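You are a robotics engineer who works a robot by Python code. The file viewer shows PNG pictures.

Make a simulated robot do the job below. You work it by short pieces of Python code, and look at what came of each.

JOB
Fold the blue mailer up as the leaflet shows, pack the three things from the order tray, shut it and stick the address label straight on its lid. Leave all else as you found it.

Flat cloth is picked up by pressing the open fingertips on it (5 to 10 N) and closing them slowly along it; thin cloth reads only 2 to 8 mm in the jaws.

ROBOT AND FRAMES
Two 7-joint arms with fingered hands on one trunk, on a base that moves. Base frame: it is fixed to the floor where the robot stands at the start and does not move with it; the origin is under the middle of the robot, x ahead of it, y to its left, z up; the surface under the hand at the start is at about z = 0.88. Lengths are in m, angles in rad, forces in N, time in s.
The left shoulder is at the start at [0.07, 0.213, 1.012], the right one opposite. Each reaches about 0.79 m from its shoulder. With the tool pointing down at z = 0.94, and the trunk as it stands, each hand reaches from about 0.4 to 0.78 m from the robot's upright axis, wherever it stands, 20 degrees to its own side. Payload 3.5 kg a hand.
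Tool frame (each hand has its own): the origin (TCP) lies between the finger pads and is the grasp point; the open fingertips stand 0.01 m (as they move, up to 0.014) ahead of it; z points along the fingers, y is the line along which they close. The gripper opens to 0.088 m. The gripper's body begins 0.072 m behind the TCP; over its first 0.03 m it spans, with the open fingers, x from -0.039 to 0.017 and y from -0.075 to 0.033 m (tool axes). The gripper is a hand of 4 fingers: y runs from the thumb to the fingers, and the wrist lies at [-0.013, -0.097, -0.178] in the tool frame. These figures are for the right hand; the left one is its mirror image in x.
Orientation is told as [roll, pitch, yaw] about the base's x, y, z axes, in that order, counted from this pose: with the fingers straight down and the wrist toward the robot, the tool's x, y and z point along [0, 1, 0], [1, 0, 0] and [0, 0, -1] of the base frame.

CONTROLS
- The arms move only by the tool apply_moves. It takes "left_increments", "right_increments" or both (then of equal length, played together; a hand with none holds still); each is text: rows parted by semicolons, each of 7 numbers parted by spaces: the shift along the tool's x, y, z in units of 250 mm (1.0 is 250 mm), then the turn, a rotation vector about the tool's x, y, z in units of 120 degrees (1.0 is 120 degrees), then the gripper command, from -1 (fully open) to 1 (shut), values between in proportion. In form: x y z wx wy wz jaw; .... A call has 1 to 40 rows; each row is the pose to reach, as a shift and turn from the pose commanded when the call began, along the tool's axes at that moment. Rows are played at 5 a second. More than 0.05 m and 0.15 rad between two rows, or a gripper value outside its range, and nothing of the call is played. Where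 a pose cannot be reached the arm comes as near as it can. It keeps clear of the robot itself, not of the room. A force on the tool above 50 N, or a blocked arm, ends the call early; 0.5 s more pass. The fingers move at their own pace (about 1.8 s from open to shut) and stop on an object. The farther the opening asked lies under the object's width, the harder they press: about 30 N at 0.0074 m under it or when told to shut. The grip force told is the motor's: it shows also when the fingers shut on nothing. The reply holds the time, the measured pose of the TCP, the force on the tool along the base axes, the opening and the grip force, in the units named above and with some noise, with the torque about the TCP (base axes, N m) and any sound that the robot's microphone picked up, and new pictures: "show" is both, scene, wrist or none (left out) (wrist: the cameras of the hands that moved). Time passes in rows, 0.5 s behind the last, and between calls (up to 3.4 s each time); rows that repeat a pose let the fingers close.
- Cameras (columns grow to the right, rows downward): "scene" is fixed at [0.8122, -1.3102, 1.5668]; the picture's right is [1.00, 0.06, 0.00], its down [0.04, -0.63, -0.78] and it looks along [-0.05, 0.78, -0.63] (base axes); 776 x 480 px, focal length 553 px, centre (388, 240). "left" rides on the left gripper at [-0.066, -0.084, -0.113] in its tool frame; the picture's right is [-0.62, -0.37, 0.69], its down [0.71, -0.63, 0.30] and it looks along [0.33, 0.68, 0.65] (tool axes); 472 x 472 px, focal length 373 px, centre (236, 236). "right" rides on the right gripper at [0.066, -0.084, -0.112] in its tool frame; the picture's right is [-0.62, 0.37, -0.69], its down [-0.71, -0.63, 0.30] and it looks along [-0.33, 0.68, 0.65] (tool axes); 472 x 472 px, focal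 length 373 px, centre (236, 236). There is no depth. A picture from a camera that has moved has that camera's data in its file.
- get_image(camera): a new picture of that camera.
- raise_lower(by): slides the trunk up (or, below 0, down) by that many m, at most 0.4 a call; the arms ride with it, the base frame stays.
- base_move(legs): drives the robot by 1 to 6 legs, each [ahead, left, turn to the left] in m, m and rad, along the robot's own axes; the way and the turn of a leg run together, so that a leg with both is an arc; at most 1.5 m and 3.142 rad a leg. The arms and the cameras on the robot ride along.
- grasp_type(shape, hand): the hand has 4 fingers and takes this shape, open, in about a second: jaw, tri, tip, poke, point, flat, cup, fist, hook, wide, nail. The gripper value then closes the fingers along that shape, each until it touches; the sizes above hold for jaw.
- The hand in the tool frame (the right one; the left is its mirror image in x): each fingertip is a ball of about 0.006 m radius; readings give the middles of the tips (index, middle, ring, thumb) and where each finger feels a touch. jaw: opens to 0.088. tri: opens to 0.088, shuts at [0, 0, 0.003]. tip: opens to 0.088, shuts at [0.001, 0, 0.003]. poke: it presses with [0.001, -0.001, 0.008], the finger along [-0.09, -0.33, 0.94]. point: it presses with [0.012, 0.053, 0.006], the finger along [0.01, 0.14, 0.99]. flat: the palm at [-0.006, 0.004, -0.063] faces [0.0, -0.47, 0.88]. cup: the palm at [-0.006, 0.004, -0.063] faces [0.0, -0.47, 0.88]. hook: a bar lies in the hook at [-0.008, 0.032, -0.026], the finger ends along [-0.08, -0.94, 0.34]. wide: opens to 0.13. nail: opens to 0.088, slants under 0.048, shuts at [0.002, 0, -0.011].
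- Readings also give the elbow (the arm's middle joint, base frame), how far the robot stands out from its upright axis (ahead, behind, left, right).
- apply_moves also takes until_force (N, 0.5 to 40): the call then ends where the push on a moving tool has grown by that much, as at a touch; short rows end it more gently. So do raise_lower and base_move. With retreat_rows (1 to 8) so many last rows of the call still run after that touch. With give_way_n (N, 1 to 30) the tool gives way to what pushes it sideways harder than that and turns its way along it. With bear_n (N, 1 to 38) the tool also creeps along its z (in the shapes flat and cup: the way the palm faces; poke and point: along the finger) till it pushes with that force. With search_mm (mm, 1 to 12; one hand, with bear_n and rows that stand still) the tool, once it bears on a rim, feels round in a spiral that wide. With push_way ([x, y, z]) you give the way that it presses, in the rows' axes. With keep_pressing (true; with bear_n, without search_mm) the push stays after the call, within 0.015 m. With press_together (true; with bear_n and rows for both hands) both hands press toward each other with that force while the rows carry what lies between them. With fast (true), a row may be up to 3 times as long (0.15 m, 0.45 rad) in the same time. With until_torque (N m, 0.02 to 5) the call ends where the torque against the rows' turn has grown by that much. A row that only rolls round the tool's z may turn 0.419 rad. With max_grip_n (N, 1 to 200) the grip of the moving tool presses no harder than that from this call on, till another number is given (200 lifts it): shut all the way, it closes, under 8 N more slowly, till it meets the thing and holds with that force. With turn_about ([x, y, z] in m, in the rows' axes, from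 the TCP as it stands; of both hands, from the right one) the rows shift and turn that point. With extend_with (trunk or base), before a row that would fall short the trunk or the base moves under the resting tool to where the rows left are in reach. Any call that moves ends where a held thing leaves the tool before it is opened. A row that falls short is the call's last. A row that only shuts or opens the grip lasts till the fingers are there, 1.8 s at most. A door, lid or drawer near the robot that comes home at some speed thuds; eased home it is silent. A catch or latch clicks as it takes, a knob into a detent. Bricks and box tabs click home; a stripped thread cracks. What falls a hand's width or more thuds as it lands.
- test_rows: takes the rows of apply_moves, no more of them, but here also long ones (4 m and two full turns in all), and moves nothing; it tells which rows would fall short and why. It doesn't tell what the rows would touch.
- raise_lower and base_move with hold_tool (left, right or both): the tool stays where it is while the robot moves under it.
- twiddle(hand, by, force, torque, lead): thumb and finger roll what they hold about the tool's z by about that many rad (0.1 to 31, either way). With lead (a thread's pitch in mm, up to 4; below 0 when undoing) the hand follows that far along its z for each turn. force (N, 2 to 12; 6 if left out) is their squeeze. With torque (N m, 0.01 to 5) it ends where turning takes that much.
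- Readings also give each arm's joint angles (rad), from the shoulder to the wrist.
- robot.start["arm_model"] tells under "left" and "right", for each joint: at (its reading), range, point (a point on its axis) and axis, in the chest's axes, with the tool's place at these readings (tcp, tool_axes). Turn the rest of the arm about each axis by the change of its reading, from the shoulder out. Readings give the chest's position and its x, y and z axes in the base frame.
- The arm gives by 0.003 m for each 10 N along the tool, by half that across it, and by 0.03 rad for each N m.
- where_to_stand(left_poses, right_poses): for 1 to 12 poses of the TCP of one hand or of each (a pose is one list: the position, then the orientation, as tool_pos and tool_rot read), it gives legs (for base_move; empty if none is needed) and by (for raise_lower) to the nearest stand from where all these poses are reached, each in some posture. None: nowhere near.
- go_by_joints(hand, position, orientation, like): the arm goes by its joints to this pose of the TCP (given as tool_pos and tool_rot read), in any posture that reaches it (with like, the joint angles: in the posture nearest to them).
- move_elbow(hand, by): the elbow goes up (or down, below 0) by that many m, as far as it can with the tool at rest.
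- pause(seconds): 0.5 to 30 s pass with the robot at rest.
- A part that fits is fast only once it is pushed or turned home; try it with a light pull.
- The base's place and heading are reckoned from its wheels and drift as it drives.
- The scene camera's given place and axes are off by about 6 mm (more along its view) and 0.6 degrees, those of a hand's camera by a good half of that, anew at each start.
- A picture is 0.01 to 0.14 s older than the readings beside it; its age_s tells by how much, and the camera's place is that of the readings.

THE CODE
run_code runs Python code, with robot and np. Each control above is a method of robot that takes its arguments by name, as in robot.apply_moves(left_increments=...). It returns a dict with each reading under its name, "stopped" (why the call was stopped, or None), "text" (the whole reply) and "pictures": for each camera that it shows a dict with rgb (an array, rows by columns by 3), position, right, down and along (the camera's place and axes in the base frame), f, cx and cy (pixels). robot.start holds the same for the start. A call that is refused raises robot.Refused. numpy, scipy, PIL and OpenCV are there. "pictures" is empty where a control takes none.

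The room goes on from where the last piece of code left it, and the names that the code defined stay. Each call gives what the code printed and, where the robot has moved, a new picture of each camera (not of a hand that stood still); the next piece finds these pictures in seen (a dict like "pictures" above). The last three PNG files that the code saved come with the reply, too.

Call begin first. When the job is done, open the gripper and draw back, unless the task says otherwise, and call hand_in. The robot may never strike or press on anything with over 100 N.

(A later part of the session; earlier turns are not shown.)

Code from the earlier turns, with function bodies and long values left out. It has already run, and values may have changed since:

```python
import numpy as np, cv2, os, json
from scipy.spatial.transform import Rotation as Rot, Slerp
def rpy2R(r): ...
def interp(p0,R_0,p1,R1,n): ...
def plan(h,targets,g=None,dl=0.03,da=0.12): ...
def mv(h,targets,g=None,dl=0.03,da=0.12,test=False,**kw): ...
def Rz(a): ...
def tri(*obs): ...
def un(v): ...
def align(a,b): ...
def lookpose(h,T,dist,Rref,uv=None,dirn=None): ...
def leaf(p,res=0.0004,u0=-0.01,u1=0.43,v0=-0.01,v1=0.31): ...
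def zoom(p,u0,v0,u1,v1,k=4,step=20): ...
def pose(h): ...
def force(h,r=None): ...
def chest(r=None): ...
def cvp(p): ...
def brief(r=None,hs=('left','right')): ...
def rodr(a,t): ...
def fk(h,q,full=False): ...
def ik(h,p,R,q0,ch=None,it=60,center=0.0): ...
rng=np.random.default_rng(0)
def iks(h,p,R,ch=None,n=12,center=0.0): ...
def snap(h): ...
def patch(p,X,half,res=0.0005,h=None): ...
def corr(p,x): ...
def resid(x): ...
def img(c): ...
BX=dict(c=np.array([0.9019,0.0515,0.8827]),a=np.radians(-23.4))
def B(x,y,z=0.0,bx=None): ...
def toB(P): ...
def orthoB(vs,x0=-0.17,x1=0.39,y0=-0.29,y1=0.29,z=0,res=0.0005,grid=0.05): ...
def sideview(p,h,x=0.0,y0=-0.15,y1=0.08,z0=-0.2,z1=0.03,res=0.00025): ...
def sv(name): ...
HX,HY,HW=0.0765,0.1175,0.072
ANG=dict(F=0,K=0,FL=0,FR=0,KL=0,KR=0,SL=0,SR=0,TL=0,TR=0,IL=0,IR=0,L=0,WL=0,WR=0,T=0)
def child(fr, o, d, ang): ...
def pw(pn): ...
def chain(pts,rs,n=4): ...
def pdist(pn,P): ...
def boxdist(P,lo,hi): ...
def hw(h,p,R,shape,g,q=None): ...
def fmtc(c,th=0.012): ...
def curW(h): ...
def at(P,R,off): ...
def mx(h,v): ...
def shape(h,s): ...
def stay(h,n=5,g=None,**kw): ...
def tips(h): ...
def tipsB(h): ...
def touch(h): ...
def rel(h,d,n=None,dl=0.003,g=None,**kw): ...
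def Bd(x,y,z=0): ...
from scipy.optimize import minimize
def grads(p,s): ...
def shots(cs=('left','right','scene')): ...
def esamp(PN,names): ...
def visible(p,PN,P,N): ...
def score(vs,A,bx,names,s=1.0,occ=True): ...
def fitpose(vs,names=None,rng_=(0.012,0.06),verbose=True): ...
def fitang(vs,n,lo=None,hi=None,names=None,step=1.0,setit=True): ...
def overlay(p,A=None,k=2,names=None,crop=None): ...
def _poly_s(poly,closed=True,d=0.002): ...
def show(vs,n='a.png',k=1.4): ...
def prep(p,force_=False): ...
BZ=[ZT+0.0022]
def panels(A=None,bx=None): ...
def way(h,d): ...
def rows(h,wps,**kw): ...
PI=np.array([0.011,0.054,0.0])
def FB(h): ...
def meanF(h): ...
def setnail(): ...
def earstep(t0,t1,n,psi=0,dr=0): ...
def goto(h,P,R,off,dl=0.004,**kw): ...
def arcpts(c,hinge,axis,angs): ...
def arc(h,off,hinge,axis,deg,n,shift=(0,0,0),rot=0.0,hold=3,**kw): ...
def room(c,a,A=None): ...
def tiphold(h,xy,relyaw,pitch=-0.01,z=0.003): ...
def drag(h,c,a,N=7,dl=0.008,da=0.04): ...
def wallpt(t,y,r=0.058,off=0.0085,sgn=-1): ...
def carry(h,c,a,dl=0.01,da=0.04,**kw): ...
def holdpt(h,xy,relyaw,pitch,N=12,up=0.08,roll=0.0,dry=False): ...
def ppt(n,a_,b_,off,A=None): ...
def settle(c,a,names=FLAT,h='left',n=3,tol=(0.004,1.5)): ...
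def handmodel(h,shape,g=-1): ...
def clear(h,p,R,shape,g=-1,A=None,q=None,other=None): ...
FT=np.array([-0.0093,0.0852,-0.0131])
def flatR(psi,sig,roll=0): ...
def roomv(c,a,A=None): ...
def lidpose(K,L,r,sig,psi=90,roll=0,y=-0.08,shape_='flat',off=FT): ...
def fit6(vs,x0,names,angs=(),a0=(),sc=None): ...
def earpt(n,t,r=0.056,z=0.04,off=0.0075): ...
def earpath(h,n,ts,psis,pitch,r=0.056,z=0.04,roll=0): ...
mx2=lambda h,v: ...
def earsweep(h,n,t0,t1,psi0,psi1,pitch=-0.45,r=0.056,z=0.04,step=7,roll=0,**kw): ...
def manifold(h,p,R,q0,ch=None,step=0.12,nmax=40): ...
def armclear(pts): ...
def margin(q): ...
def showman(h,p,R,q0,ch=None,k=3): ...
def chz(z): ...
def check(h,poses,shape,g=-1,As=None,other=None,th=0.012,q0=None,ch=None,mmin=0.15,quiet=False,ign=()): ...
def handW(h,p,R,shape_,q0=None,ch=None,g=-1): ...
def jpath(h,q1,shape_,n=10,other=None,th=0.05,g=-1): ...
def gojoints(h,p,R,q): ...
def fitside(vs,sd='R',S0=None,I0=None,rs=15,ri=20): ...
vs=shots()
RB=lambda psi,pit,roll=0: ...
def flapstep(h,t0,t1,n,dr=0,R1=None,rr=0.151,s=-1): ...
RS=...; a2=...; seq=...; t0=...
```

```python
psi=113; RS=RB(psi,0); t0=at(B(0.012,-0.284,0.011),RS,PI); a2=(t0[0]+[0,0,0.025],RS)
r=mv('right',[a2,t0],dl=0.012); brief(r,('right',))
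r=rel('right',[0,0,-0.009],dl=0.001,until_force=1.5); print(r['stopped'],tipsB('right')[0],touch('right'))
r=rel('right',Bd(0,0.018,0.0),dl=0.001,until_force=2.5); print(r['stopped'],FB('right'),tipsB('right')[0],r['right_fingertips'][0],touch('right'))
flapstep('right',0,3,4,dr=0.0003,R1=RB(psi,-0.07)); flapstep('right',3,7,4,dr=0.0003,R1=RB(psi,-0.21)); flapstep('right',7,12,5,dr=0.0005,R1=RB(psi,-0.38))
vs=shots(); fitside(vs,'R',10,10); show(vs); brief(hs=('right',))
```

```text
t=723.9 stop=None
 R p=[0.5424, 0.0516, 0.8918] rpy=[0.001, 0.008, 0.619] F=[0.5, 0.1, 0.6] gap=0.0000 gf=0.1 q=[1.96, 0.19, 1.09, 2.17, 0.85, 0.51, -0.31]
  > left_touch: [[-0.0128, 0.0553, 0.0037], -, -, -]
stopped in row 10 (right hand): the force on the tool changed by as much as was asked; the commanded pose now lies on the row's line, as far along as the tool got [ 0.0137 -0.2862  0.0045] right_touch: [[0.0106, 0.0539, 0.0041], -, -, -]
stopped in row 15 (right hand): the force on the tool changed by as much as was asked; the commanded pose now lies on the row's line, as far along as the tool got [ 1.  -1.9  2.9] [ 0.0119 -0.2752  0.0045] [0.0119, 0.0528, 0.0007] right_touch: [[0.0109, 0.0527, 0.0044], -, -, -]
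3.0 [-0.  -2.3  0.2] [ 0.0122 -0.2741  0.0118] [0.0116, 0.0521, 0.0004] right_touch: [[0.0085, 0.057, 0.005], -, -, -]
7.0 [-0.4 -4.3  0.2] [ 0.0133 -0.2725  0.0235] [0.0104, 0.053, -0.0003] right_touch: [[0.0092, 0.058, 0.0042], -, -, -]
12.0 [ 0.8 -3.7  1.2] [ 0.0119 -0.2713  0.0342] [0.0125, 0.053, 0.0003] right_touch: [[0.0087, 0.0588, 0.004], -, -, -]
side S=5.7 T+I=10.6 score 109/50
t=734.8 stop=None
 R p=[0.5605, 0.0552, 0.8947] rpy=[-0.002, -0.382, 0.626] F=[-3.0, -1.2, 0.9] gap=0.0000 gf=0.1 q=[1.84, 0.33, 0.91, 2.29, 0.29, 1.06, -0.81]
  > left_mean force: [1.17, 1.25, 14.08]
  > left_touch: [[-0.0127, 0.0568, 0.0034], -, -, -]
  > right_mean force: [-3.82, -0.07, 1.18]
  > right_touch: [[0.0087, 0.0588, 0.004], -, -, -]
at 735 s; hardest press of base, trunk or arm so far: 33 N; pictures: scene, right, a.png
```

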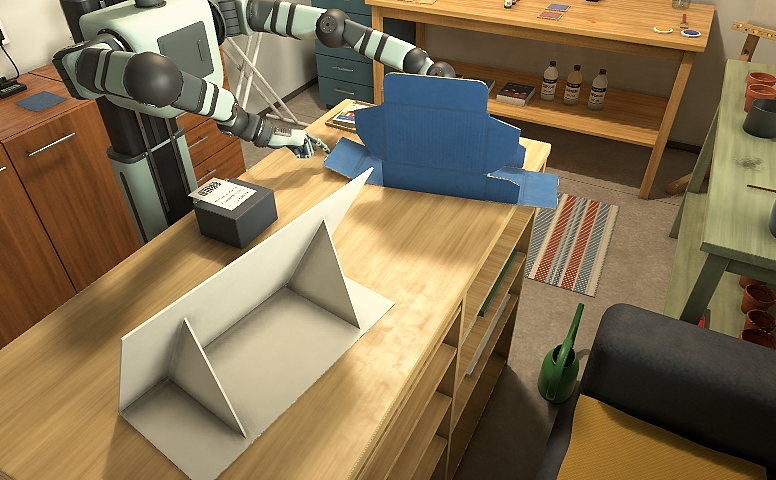

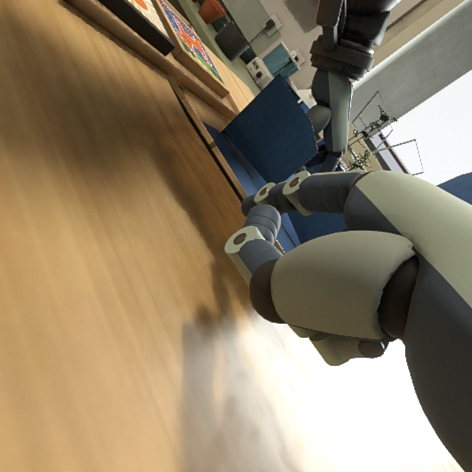

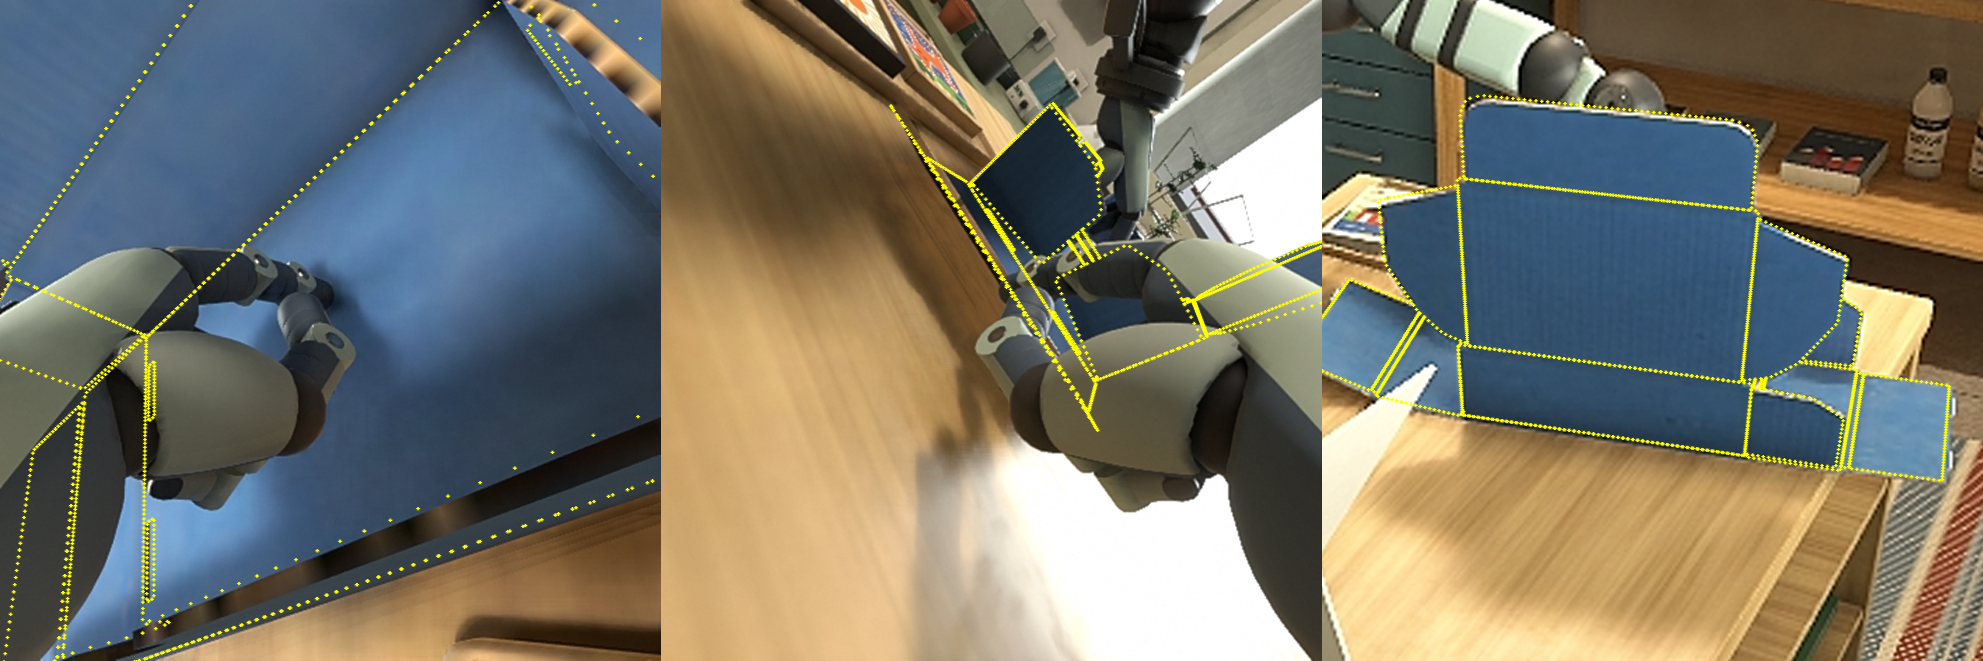

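```python
seq=[at(B(0.012,y,z),RB(psi,pt_),PI) for y,z,pt_ in ((-0.265,0.05,-0.45),(-0.255,0.065,-0.5),(-0.23,0.09,-0.5),(-0.2,0.105,-0.5))]
if check('right',seq,'point',other=curW('left'),th=0.01):
    flapstep('right',12,17,4,dr=0.0015,R1=RB(psi,-0.45)); flapstep('right',17,23,5,dr=0.003,R1=RB(psi,-0.5))
vs=shots(); fitside(vs,'R',15,20); show(vs); brief(hs=('right',))
```

```text
0 ok   [1.8, 0.4, 0.8, 2.3, 0.0, 1.1, -1.1] m0.22 arm/disp 78 
1 ok   [1.8, 0.4, 0.8, 2.3, -0.2, 1.1, -1.2] m0.23 arm/disp 73 
2 ok   [1.8, 0.4, 1.0, 2.2, 0.2, 1.0, -1.0] m0.28 arm/disp 104 
3 ok   [1.9, 0.4, 1.0, 2.1, 0.3, 0.9, -0.9] m0.38 arm/disp 120 
17.0 [-0.1  0.   0. ] [ 0.0124 -0.264   0.047 ] [0.0113, 0.0532, 0.0013] None
23.0 [0.2 0.  0.1] [ 0.0119 -0.2559  0.062 ] [0.0113, 0.0532, 0.0013] None
side S=-1.4 T+I=1.8 score 123/39
t=738.8 stop=None
 R p=[0.5761, 0.0611, 0.9176] rpy=[0.002, -0.501, 0.615] F=[0.1, 0.5, 0.1] gap=0.0805 gf=0.0 q=[1.87, 0.32, 0.75, 2.29, -0.18, 1.12, -1.14]
  > left_mean force: [0.06, 2.18, 14.66]
  > left_touch: [[-0.0124, 0.0566, 0.0043], -, -, -]
  > right_mean force: [-0.03, -0.2, 0.07]
at 739 s; hardest press of base, trunk or arm so far: 33 N; pictures: scene, right, left, a.png
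```

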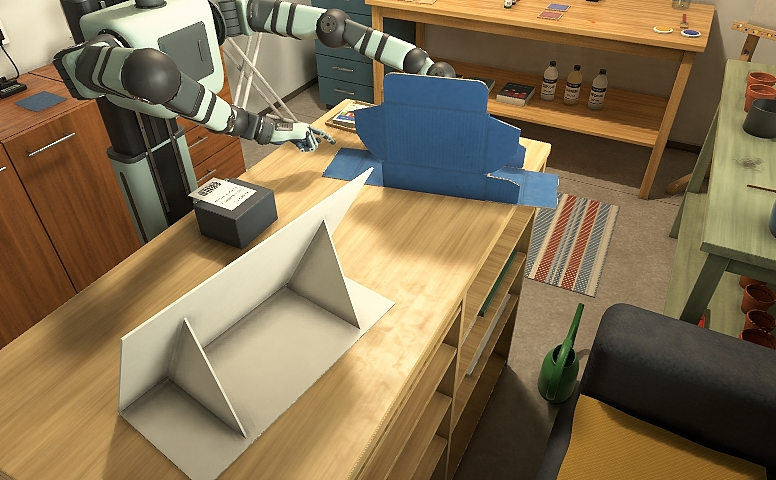

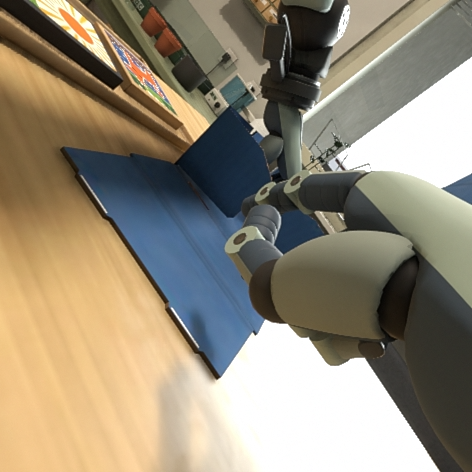

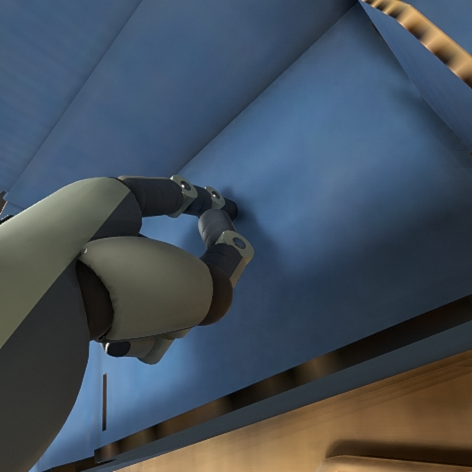

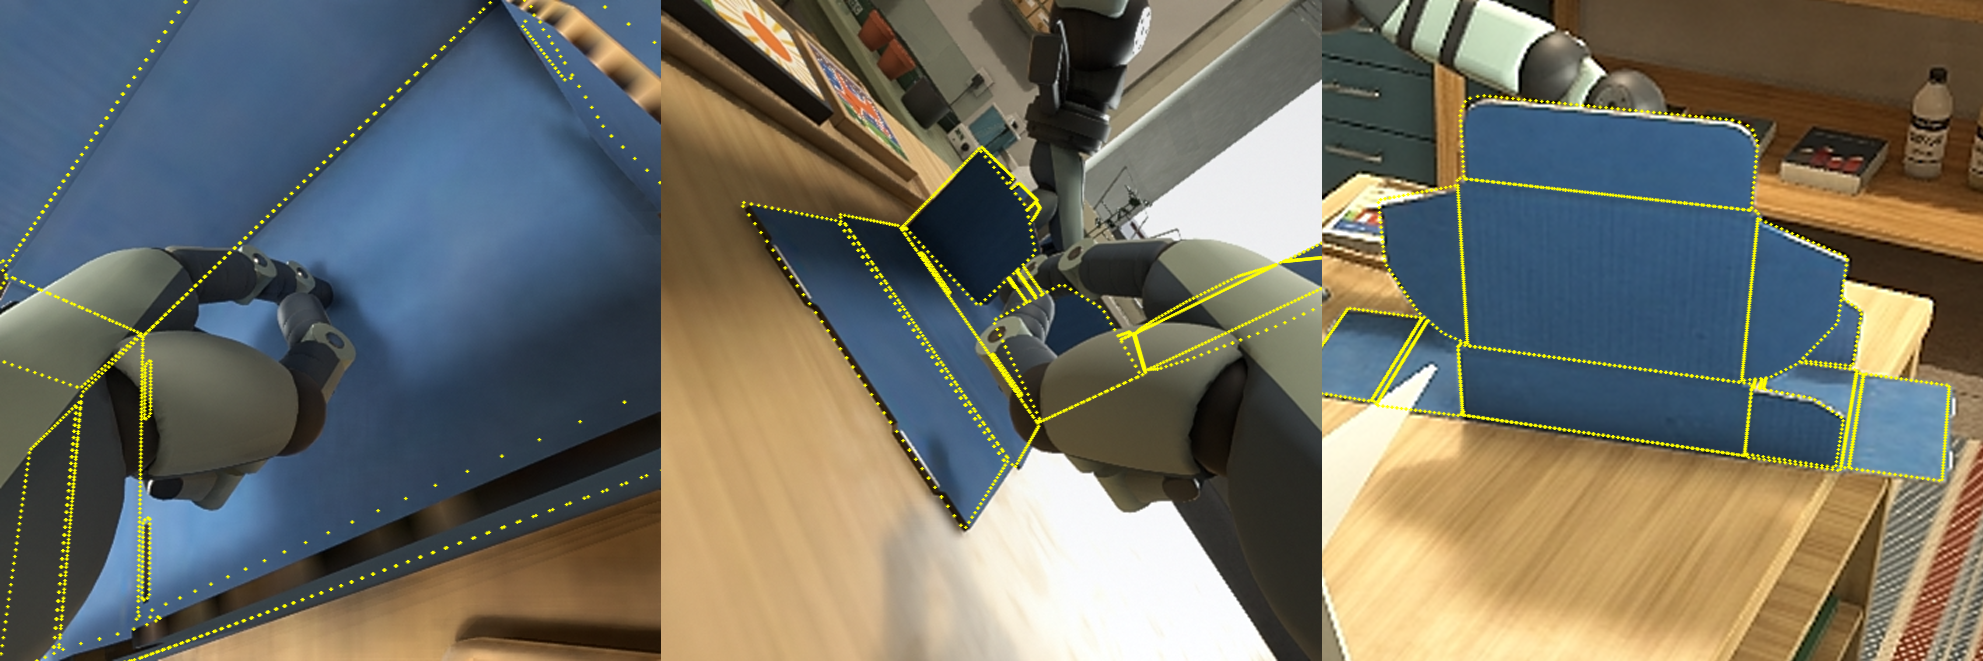

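```python
ANG.update(SR=0,TR=0,IR=0)
RF=RB(111,-0.2); sb=at(B(0.0,-0.295,0.011),RF,FT); sbu=(sb[0]+[0,0,0.035],RF)
p,R=pose('right')
ok=check('right',[sbu,sb,at(B(0,-0.25,0.011),RF,FT)],'flat',other=curW('left'),th=0.012)
if ok:
    r=mv('right',[sbu],dl=0.015); shape('right','flat')
r=rel('left',[0,0,0.085],dl=0.02); shape('left','jaw'); brief()
vs=shots(); fitpose(vs,['floor','SL','SR','IL','IR'],rng_=(0.005,0.03))
fitang(vs,'K',74,92,['K','KL','L','T','WL']); fitang(vs,'F',74,95,['F','FL']); fitang(vs,'KR',80,110); fitang(vs,'FR',80,110); show(vs)
```

```text
0 BAD  [2.0, -0.0, 1.1, 2.4, 1.1, 0.9, 0.2] m0.12 arm/table 135 
1 ok   [1.9, -0.1, 1.0, 2.3, 1.1, 1.0, 0.2] m0.19 arm/table 101 mid/table:3 index/table:9
2 ok   [1.8, 0.1, 1.0, 2.2, 0.8, 0.9, -0.3] m0.32 arm/table 96 mid/IR:-1 mid/table:3 index/IR:5 index/table:9
t=741.6 stop=None
 L p=[0.8311, 0.1965, 0.9625] rpy=[-0.004, 0.048, -1.055] F=[0.3, -0.3, -0.6] gap=0.0790 gf=0.0 q=[1.82, 0.22, 0.46, 0.59, -0.1, -1.02, -1.12]
 R p=[0.5779, 0.0614, 0.9157] rpy=[0.003, -0.501, 0.615] F=[-0.2, -0.4, 0.5] gap=0.0805 gf=0.1 q=[1.87, 0.32, 0.75, 2.3, -0.19, 1.12, -1.15]
box [0.8569 0.1639 0.88  ] a=-77.42 score 292
K=83.0 (174/126); F=83.2 (128/95); KR=92.8 (40/24); FR=97.0 (47/41);
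at 744 s; hardest press of base, trunk or arm so far: 33 N; pictures: scene, left, a.png
```

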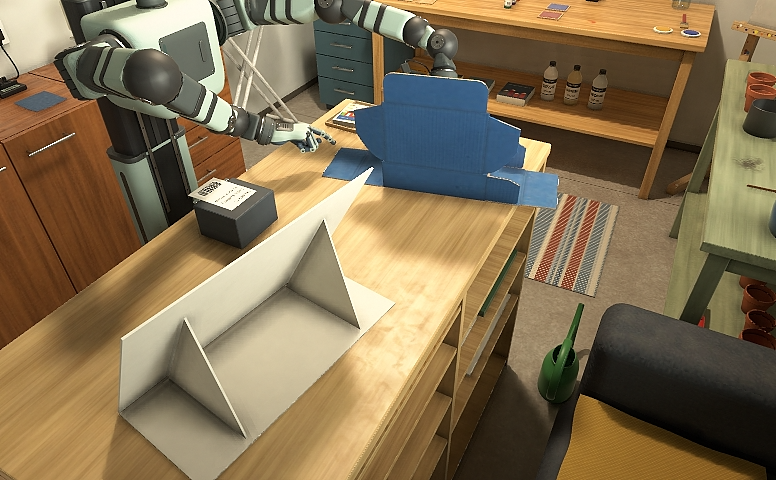

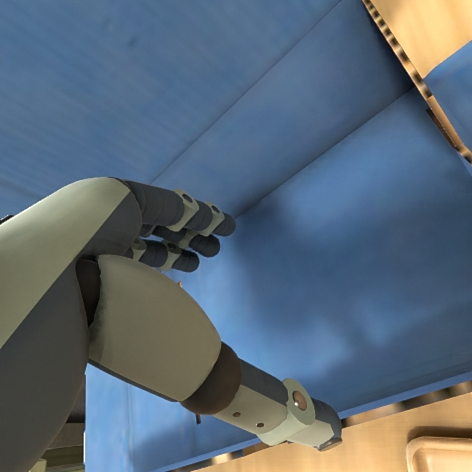

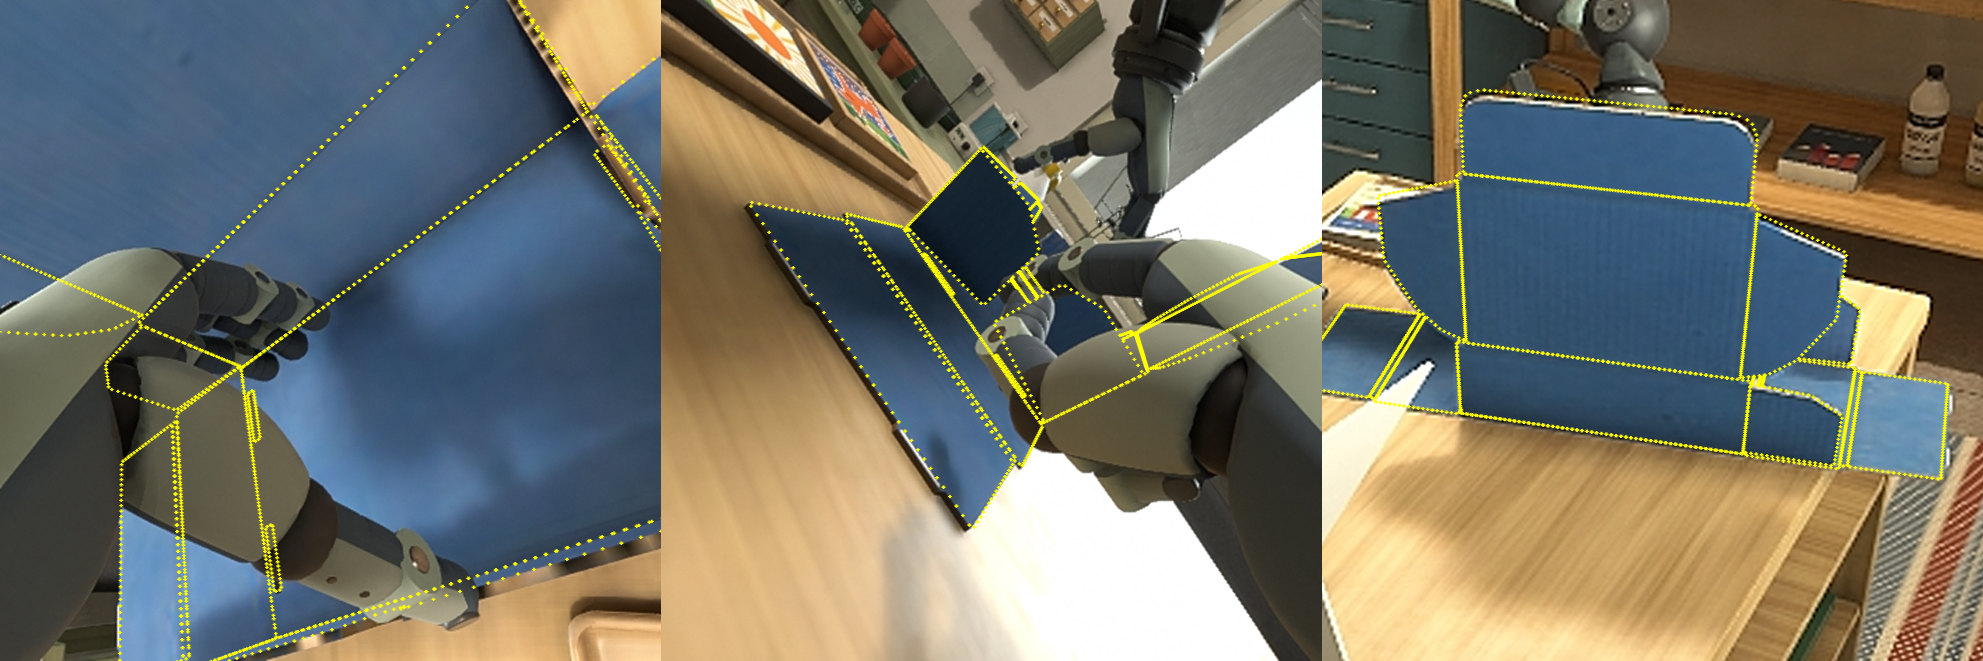

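```python
ANG['F']=82.5
for psi,x,pit in ((118,0.015,-0.2),(122,0.015,-0.2),(122,0.0,-0.15)):
    RF=RB(psi,pit); sb=at(B(x,-0.286,0.011),RF,FT); sbu=(sb[0]+[0,0,0.025],RF); print(psi,x,pit)
    check('right',[sbu,sb,at(B(x,-0.245,0.011),RF,FT)],'flat',other=curW('left'),th=0.012)
def pinchF(y,r=0.05,A=None,sgn=1):
    t=(A or ANG)['F']; return ppt('F',r,-y,-0.001),RB(0,np.radians(t-90))
pf=pinchF(-0.04); print(toB(pf[0]))
def boxtilt(pitch,roll,piv=(HX,0.19)):
    Rr=(Rot.from_rotvec(Bd(-1,0,0)*np.radians(roll))*Rot.from_rotvec(Bd(0,1,0)*np.radians(pitch))).as_matrix(); O=B(piv[0],piv[1],0)
    return Rr,O
Rr,O=boxtilt(9,3.5); tl=(O+Rr@(pf[0]-O),Rr@pf[1])
print('tilted pinch',np.round(toB(tl[0]),4),'flap tip',[np.round(toB(O+Rr@(B(x,-0.268,0)-O)),3) for x in (-0.07,0,0.07)])
check('left',[(pf[0]+[0,0,0.05],pf[1],0.2),pf+(0.2,),tl+(1,)],'jaw',th=0.012)
```

```text
118 0.015 -0.2
0 BAD  [1.9, 0.3, 1.0, 2.4, 0.6, 0.9, -0.5] m0.13 arm/disp 101 
1 ok   [1.8, 0.3, 1.0, 2.3, 0.5, 1.0, -0.7] m0.17 arm/disp 86 mid/table:3 index/table:9 mid/IR:12
2 ok   [1.8, 0.4, 1.0, 2.2, 0.5, 0.8, -0.8] m0.30 arm/disp 82 mid/IR:-1 mid/table:3 index/IR:5 index/table:9
122 0.015 -0.2
0 BAD  [1.9, 0.4, 0.9, 2.4, 0.4, 0.8, -0.8] m0.13 arm/disp 90 
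1 ok   [1.8, 0.4, 0.9, 2.3, 0.3, 0.9, -0.9] m0.17 arm/disp 73 mid/table:3 index/table:9 mid/IR:10
2 ok   [1.8, 0.4, 0.9, 2.2, 0.3, 0.8, -1.0] m0.31 arm/disp 72 mid/IR:-1 mid/table:3 index/IR:5 index/table:9
122 0.0 -0.15
0 ok   [1.9, 0.3, 1.0, 2.4, 0.6, 0.8, -0.6] m0.16 arm/disp 110 
1 ok   [1.8, 0.3, 1.0, 2.3, 0.6, 0.8, -0.7] m0.20 arm/disp 94 mid/table:4 index/table:9 mid/IR:11
2 ok   [1.8, 0.3, 1.0, 2.2, 0.5, 0.7, -0.8] m0.34 arm/disp 95 mid/IR:-1 mid/table:4 index/IR:5 index/table:9
[-0.08401775 -0.04        0.05204172]
tilted pinch [-0.0739 -0.0349  0.0904] flap tip [array([-0.068, -0.266,  0.051]), array([ 0.001, -0.266,  0.04 ]), array([ 0.07 , -0.267,  0.029])]
0 ok   [1.8, 0.4, 0.6, 0.5, -0.3, -1.3, -1.3] m0.51 arm/things 199 
1 ok   [1.7, 0.4, 0.7, 0.5, -0.2, -1.2, -1.4] m0.47 arm/things 150 
2 BAD e0.005 [1.6, 0.2, 0.6, 0.1, -0.0, -1.5, -1.5] m0.07 arm/things 195 thumb/F:8
at 744 s; hardest press of base, trunk or arm so far: 33 N; pictures: none, as the robot has not moved
```

```python
RF=RB(122,-0.15); sb=at(B(0.0,-0.287,0.011),RF,FT); sbu=(sb[0]+[0,0,0.022],RF)
pf=(pinchF(-0.065)[0],RB(0,-0.17))
Rr,O=boxtilt(9,3.5); tl=(O+Rr@(pf[0]-O),Rot.from_rotvec(Bd(-1,0,0)*np.radians(3.5)).as_matrix()@RB(0,-0.08))
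p,R=pose('left'); up=(pf[0]+[0,0,0.05],pf[1],0.2)
ok=check('left',[(p+[0,0,0.02],R,0.2)]+[t+(0.2,) for t in interp(p+[0,0,0.02],R,up[0],up[1],3)]+[pf+(0.2,),tl+(1,)],'jaw',th=0.012)
ok&=check('right',[sbu,sb],'flat',th=0.012)
if ok:
    mv('right',[sbu],dl=0.015); shape('right','flat'); mv('right',[sb],dl=0.008)
    stay('left',1,0.2); mv('left',[(p+[0,0,0.02],R),up],dl=0.015); r=mv('left',[pf],dl=0.005,until_force=2); brief(r)
vs=shots(); show(vs)
```

```text
0 ok   [1.8, 0.2, 0.5, 0.5, -0.1, -1.1, -1.1] m0.51 arm/things 219 
1 ok   [1.9, 0.3, 0.5, 0.7, -0.2, -1.0, -1.2] m0.68 arm/things 212 
2 ok   [1.9, 0.4, 0.5, 0.8, -0.3, -1.1, -1.2] m0.78 arm/things 204 
3 ok   [1.9, 0.5, 0.5, 0.9, -0.4, -1.1, -1.3] m0.82 arm/things 195 
4 ok   [1.8, 0.5, 0.5, 0.8, -0.4, -1.1, -1.3] m0.78 arm/things 145 
5 ok   [1.8, 0.4, 0.5, 0.7, -0.3, -1.2, -1.2] m0.65 arm/things 194 thumb/F:9
0 ok   [1.9, 0.3, 1.0, 2.4, 0.6, 0.8, -0.6] m0.16 arm/disp 108 
1 ok   [1.8, 0.3, 1.0, 2.3, 0.6, 0.8, -0.7] m0.20 arm/disp 95 mid/table:4 index/table:9 mid/IR:12
t=757.5 stop=None
 L p=[0.7771, 0.2316, 0.9327] rpy=[-0.006, -0.175, -1.354] F=[0.8, 0.7, 1.2] gap=0.0341 gf=0.1 q=[1.79, 0.49, 0.53, 0.82, -0.4, -1.06, -1.34]
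 R p=[0.5131, 0.0499, 0.8645] rpy=[-0.004, -0.147, 0.777] F=[0.1, 0.7, 0.6] gap=0.0001 gf=0.0 q=[1.9, 0.24, 0.9, 2.32, 0.48, 0.83, -0.65]
at 757 s; hardest press of base, trunk or arm so far: 33 N; pictures: scene, right, left, a.png
```

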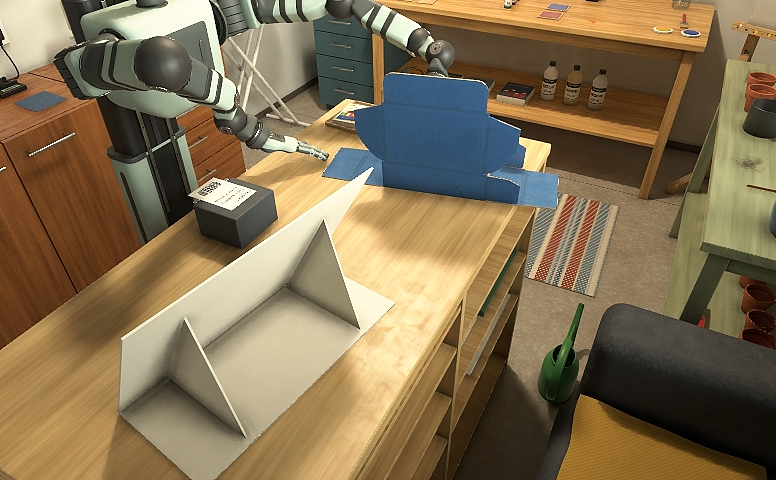

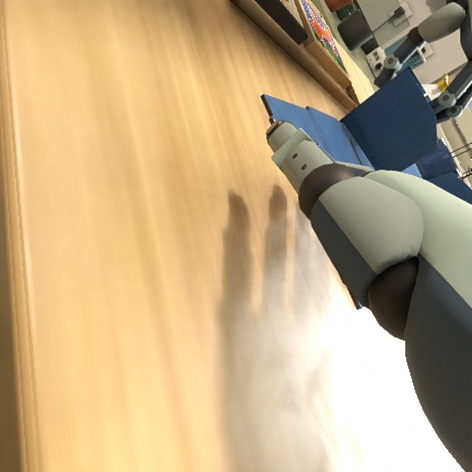

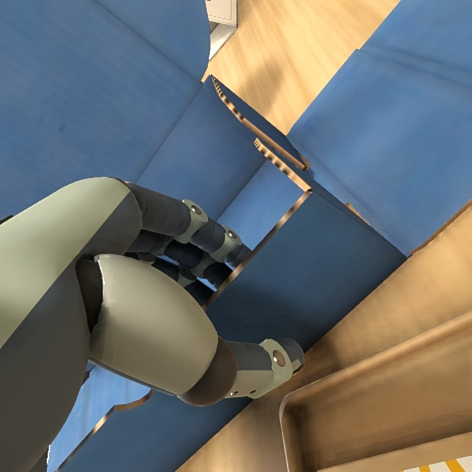

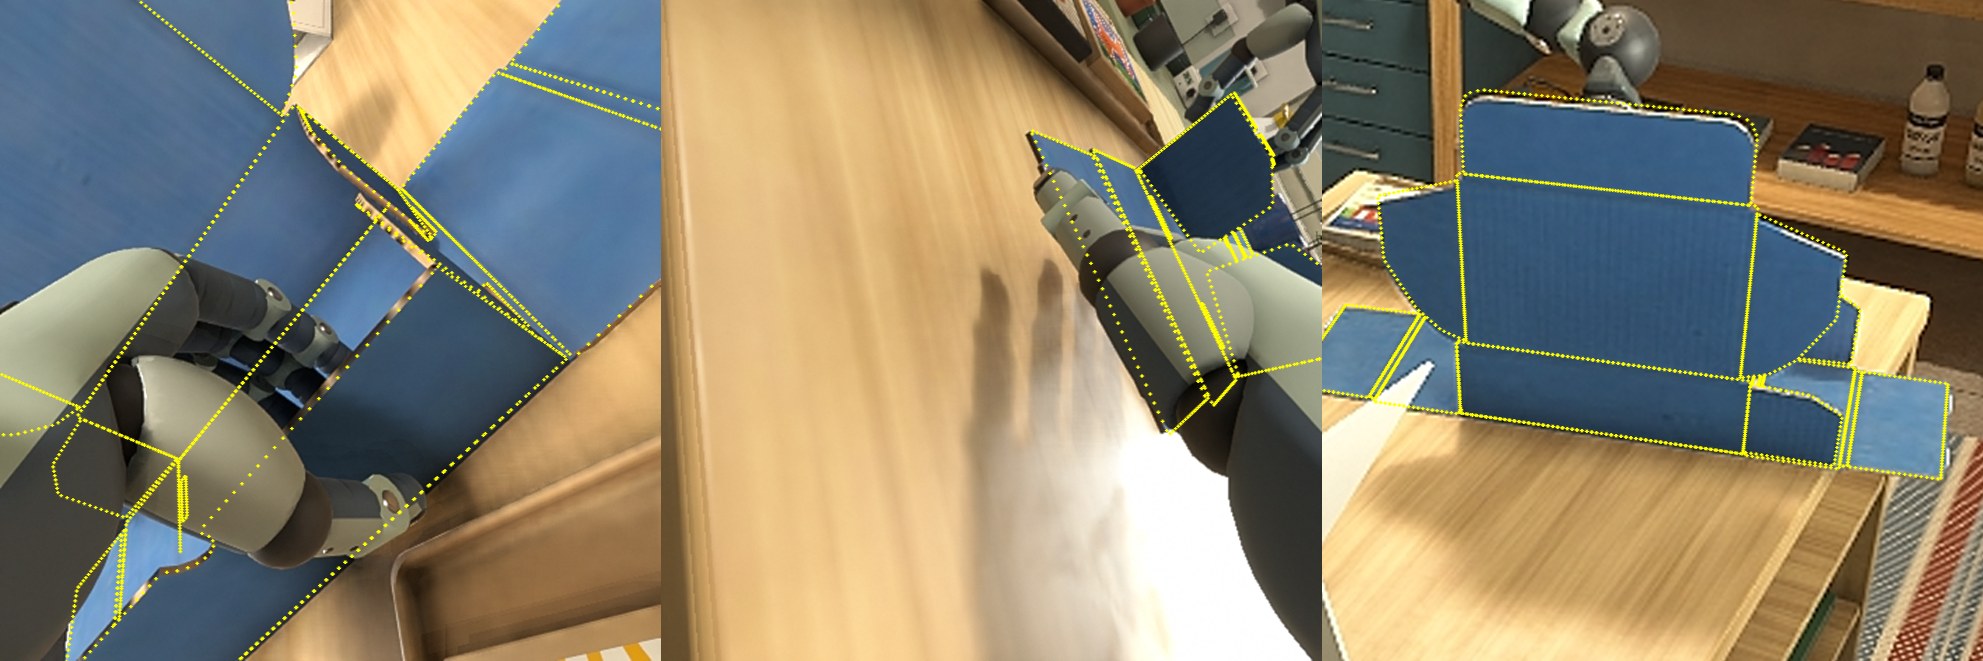

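```python
r=stay('left',2,1.0,max_grip_n=20); r=stay('left',3); brief(r,('left',))
v1=shots(); fitpose(v1,['floor','SL','SR','IL','IR','F'],rng_=(0.005,0.06))
pf=pose('left'); Rr,O=boxtilt(9,3.5); tl=(O+Rr@(pf[0]-O),Rot.from_rotvec(Bd(-1,0,0)*np.radians(3.5)).as_matrix()@Rot.from_rotvec(Bd(0,1,0)*0.09).as_matrix()@pf[1])
r=mv('left',[tl],dl=0.005); r=stay('left',3); brief(r,('left',))
vs=shots(); show(vs)
```

```text
t=760.1 stop=None
 L p=[0.7767, 0.2314, 0.9329] rpy=[-0.006, -0.173, -1.356] F=[-0.7, 0.4, 0.2] gap=0.0000 gf=19.4 q=[1.79, 0.49, 0.53, 0.83, -0.4, -1.06, -1.34]
  > left_mean force: [-0.37, -0.05, -0.1]
  > left_touch: [[-0.0056, -0.0008, 0.0035], [0.0073, -0.0014, 0.0031], [0.0223, -0.0017, 0.0], [-0.0014, -0.0039, 0.0027]]
  > right_mean force: [0.0, 0.19, -0.39]
box [0.8593 0.1686 0.88  ] a=-75.86 score 361
t=763.1 stop=None
 L p=[0.7838, 0.2205, 0.9724] rpy=[-0.062, -0.091, -1.346] F=[-0.2, 0.4, -0.4] gap=0.0000 gf=20.1 q=[1.83, 0.4, 0.54, 0.7, -0.32, -1.21, -1.26]
  > left_mean force: [-0.14, -0.02, -0.59]
  > left_touch: [[-0.0054, 0.0002, 0.0034], [0.0085, -0.0019, 0.004], [0.0218, -0.0028, -0.0012], [-0.0006, -0.0042, 0.0029]]
  > right_mean force: [-0.33, -0.01, -0.08]
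at 763 s; hardest press of base, trunk or arm so far: 33 N; pictures: scene, left, a.png
```

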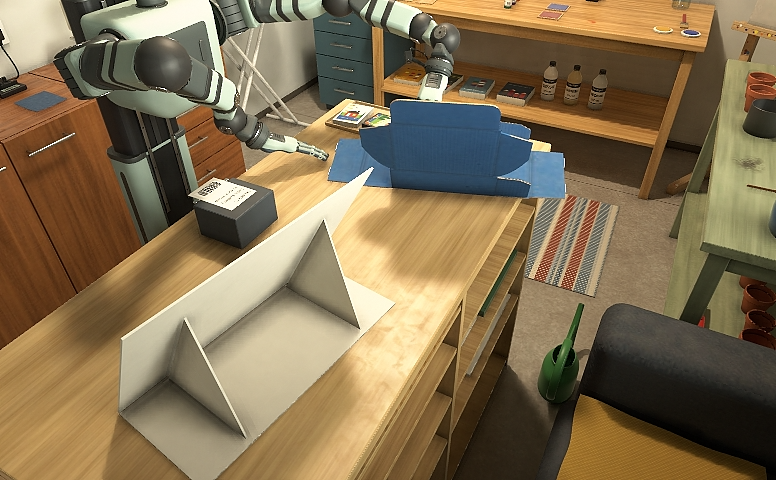

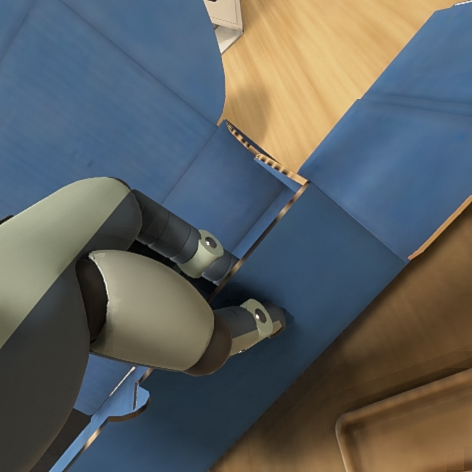

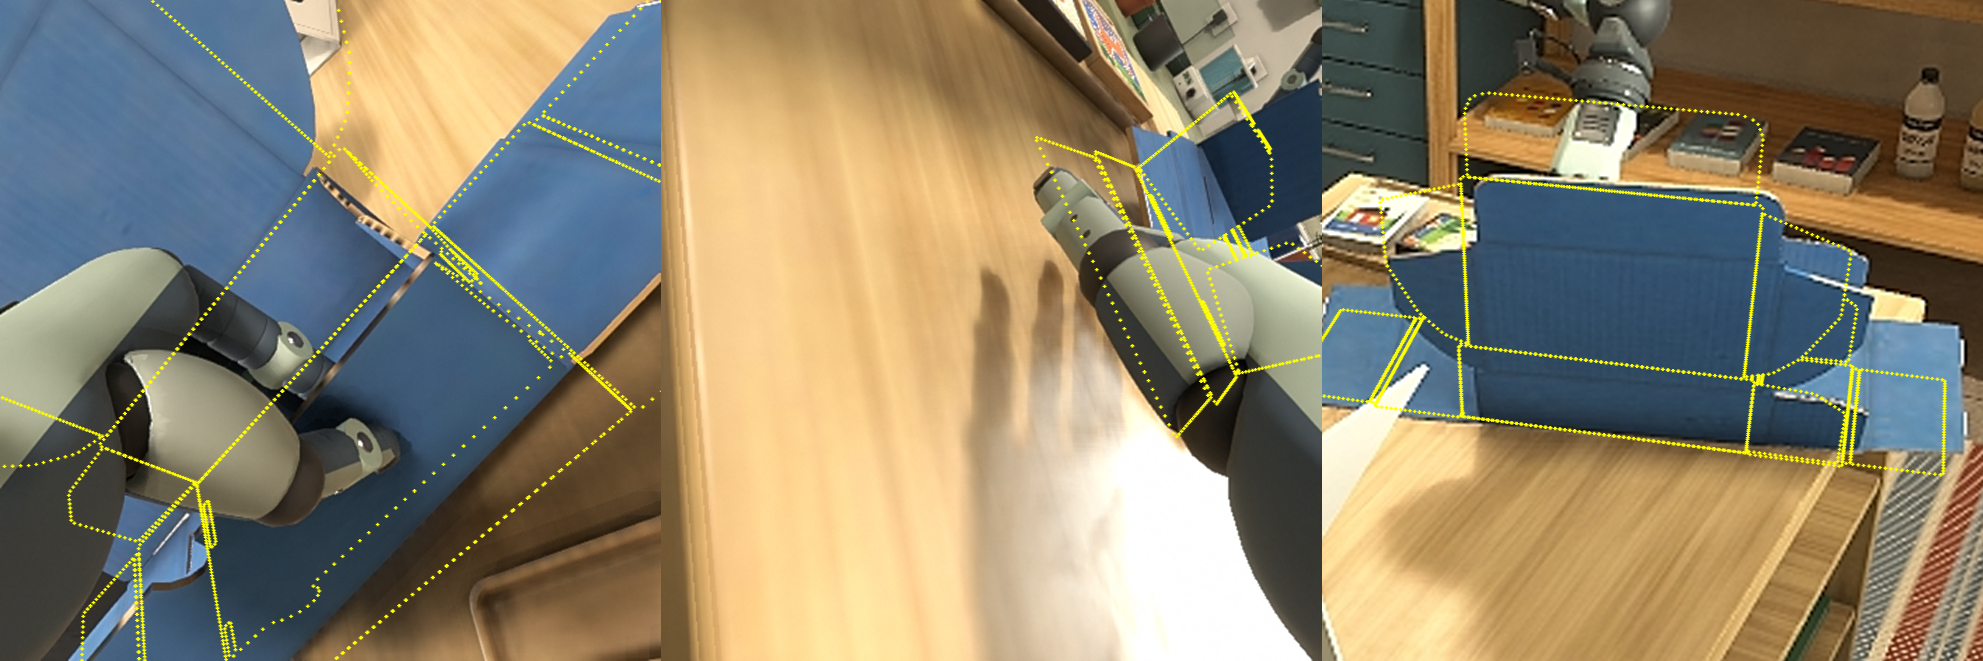

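```python
def show6(vs,bx,A,n='a.png'):
    b0=dict(BX); a0=dict(ANG); BX.update(bx); ANG.update(A)
    try: show(vs,n)
    finally: BX.clear(); BX.update(b0); ANG.update(a0)
(bx,A),o=fit6(vs,[0.005,0.003,0.022,0.016,0.0,0.05],['floor','SL','SR','IL','IR','F','K','L','T','WL','KL','FL','WR'],('F','K'),(80,80))
print(o.fun,np.round(o.x,4),A, np.degrees(Rot.from_matrix(bx['R']).as_euler('ZYX')))
show6(vs,bx,A)
PN=panels(A,bx); (O_,R_),poly=PN['IR']
for b in (-0.072,0,0.072): print(np.round(toB(O_+R_@np.array([0.071,b,-0.003])),4))
```

```text
-560.0443101481266 [ 0.0072  0.0027  0.0115  0.0075 -0.0122  0.0473 -0.0272  0.0023] {'F': np.float64(63.684263749814576), 'K': np.float64(81.35834555240054)} [-74.13408509  13.53090093  -3.55308132]
[-0.0596 -0.2619  0.0442]
[ 0.0104 -0.2598  0.0274]
[ 0.0803 -0.2577  0.0105]
at 763 s; hardest press of base, trunk or arm so far: 33 N; pictures: a.png
```

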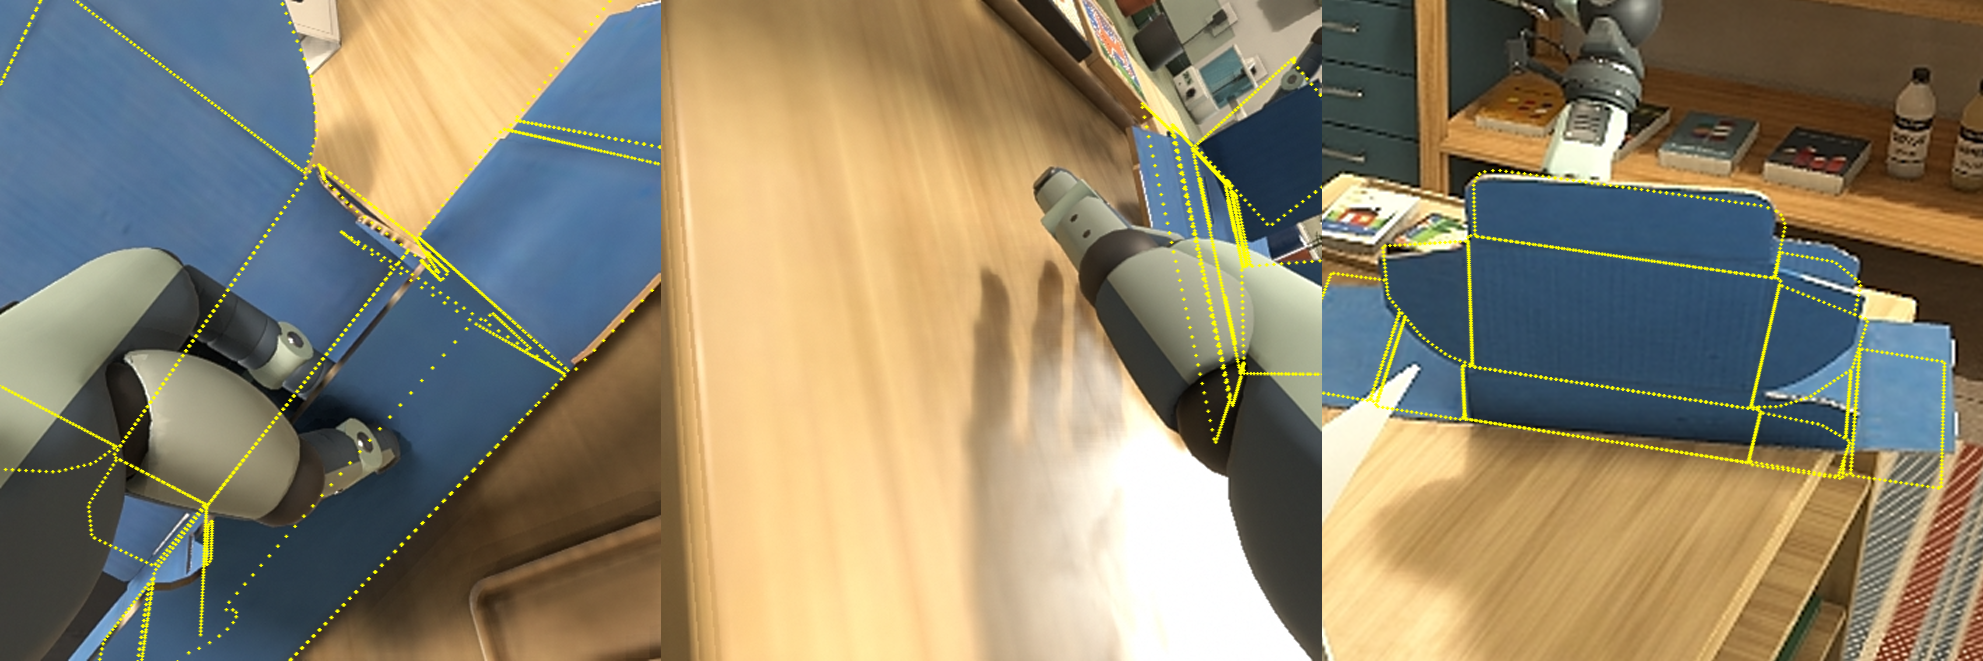

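```python
def fittilt(vs,x0,names,sig=(0.008,0.008,4,3,0.7,5,3),n=300):
    # x: dx,dy (table), dyaw, pitch, roll(deg), F, K ; back edge on the table
    def mk(x):
        R=Rz(BX['a']+np.radians(x[2]))@Rot.from_rotvec([np.radians(x[4]),0,0]).as_matrix()@Rot.from_rotvec([0,np.radians(x[3]),0]).as_matrix()
        z=BZ[0]+HX*np.sin(np.radians(x[3]))+abs(np.sin(np.radians(x[4])))*0.19
        return dict(c=BX['c']+[x[0],x[1],0],a=BX['a'],z=z,R=R),dict(F=x[5],K=x[6])
    sg=np.array(sig); f=lambda y,s:-score(vs,mk(y*sg)[1],mk(y*sg)[0],names,s,s<3)
    y0=np.array(x0)/sg; st_=sorted([y0]+[y0+rng.normal(0,1,7) for i in range(n)],key=lambda y:f(y,5.0))[:3]; best=None
    for y in st_:
        for s,d in ((5.0,0.8),(2.5,0.4),(1.2,0.2)):
            o=minimize(f,y,args=(s,),method='Nelder-Mead',options=dict(initial_simplex=np.vstack([y,y+np.eye(7)*d]),maxfev=220)); y=o.x
        if best is None or o.fun<best.fun: best=o
    print('score %.0f'%-best.fun,np.round(best.x*sg,4)); return mk(best.x*sg)
ALLN=['floor','SL','SR','IL','IR','F','K','L','T','WL','KL','FL','WR']
bx,A=fittilt(vs,[0.01,0.003,5,14,0,80,82],ALLN)
show6(vs,bx,A)
PN=panels(A,bx); (O_,R_),poly=PN['IR']
for b in (-0.072,0,0.072): print(np.round(toB(O_+R_@np.array([0.071,b,-0.003])),4))
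```

```text
score 585 [ 7.50000e-03  7.80000e-03  4.30020e+00  1.44063e+01 -5.90000e-03
  7.95294e+01  7.96016e+01]
[-0.056  -0.2634  0.0367]
[ 0.0136 -0.2581  0.0188]
[ 0.0831 -0.2529  0.0009]
at 763 s; hardest press of base, trunk or arm so far: 33 N; pictures: a.png
```

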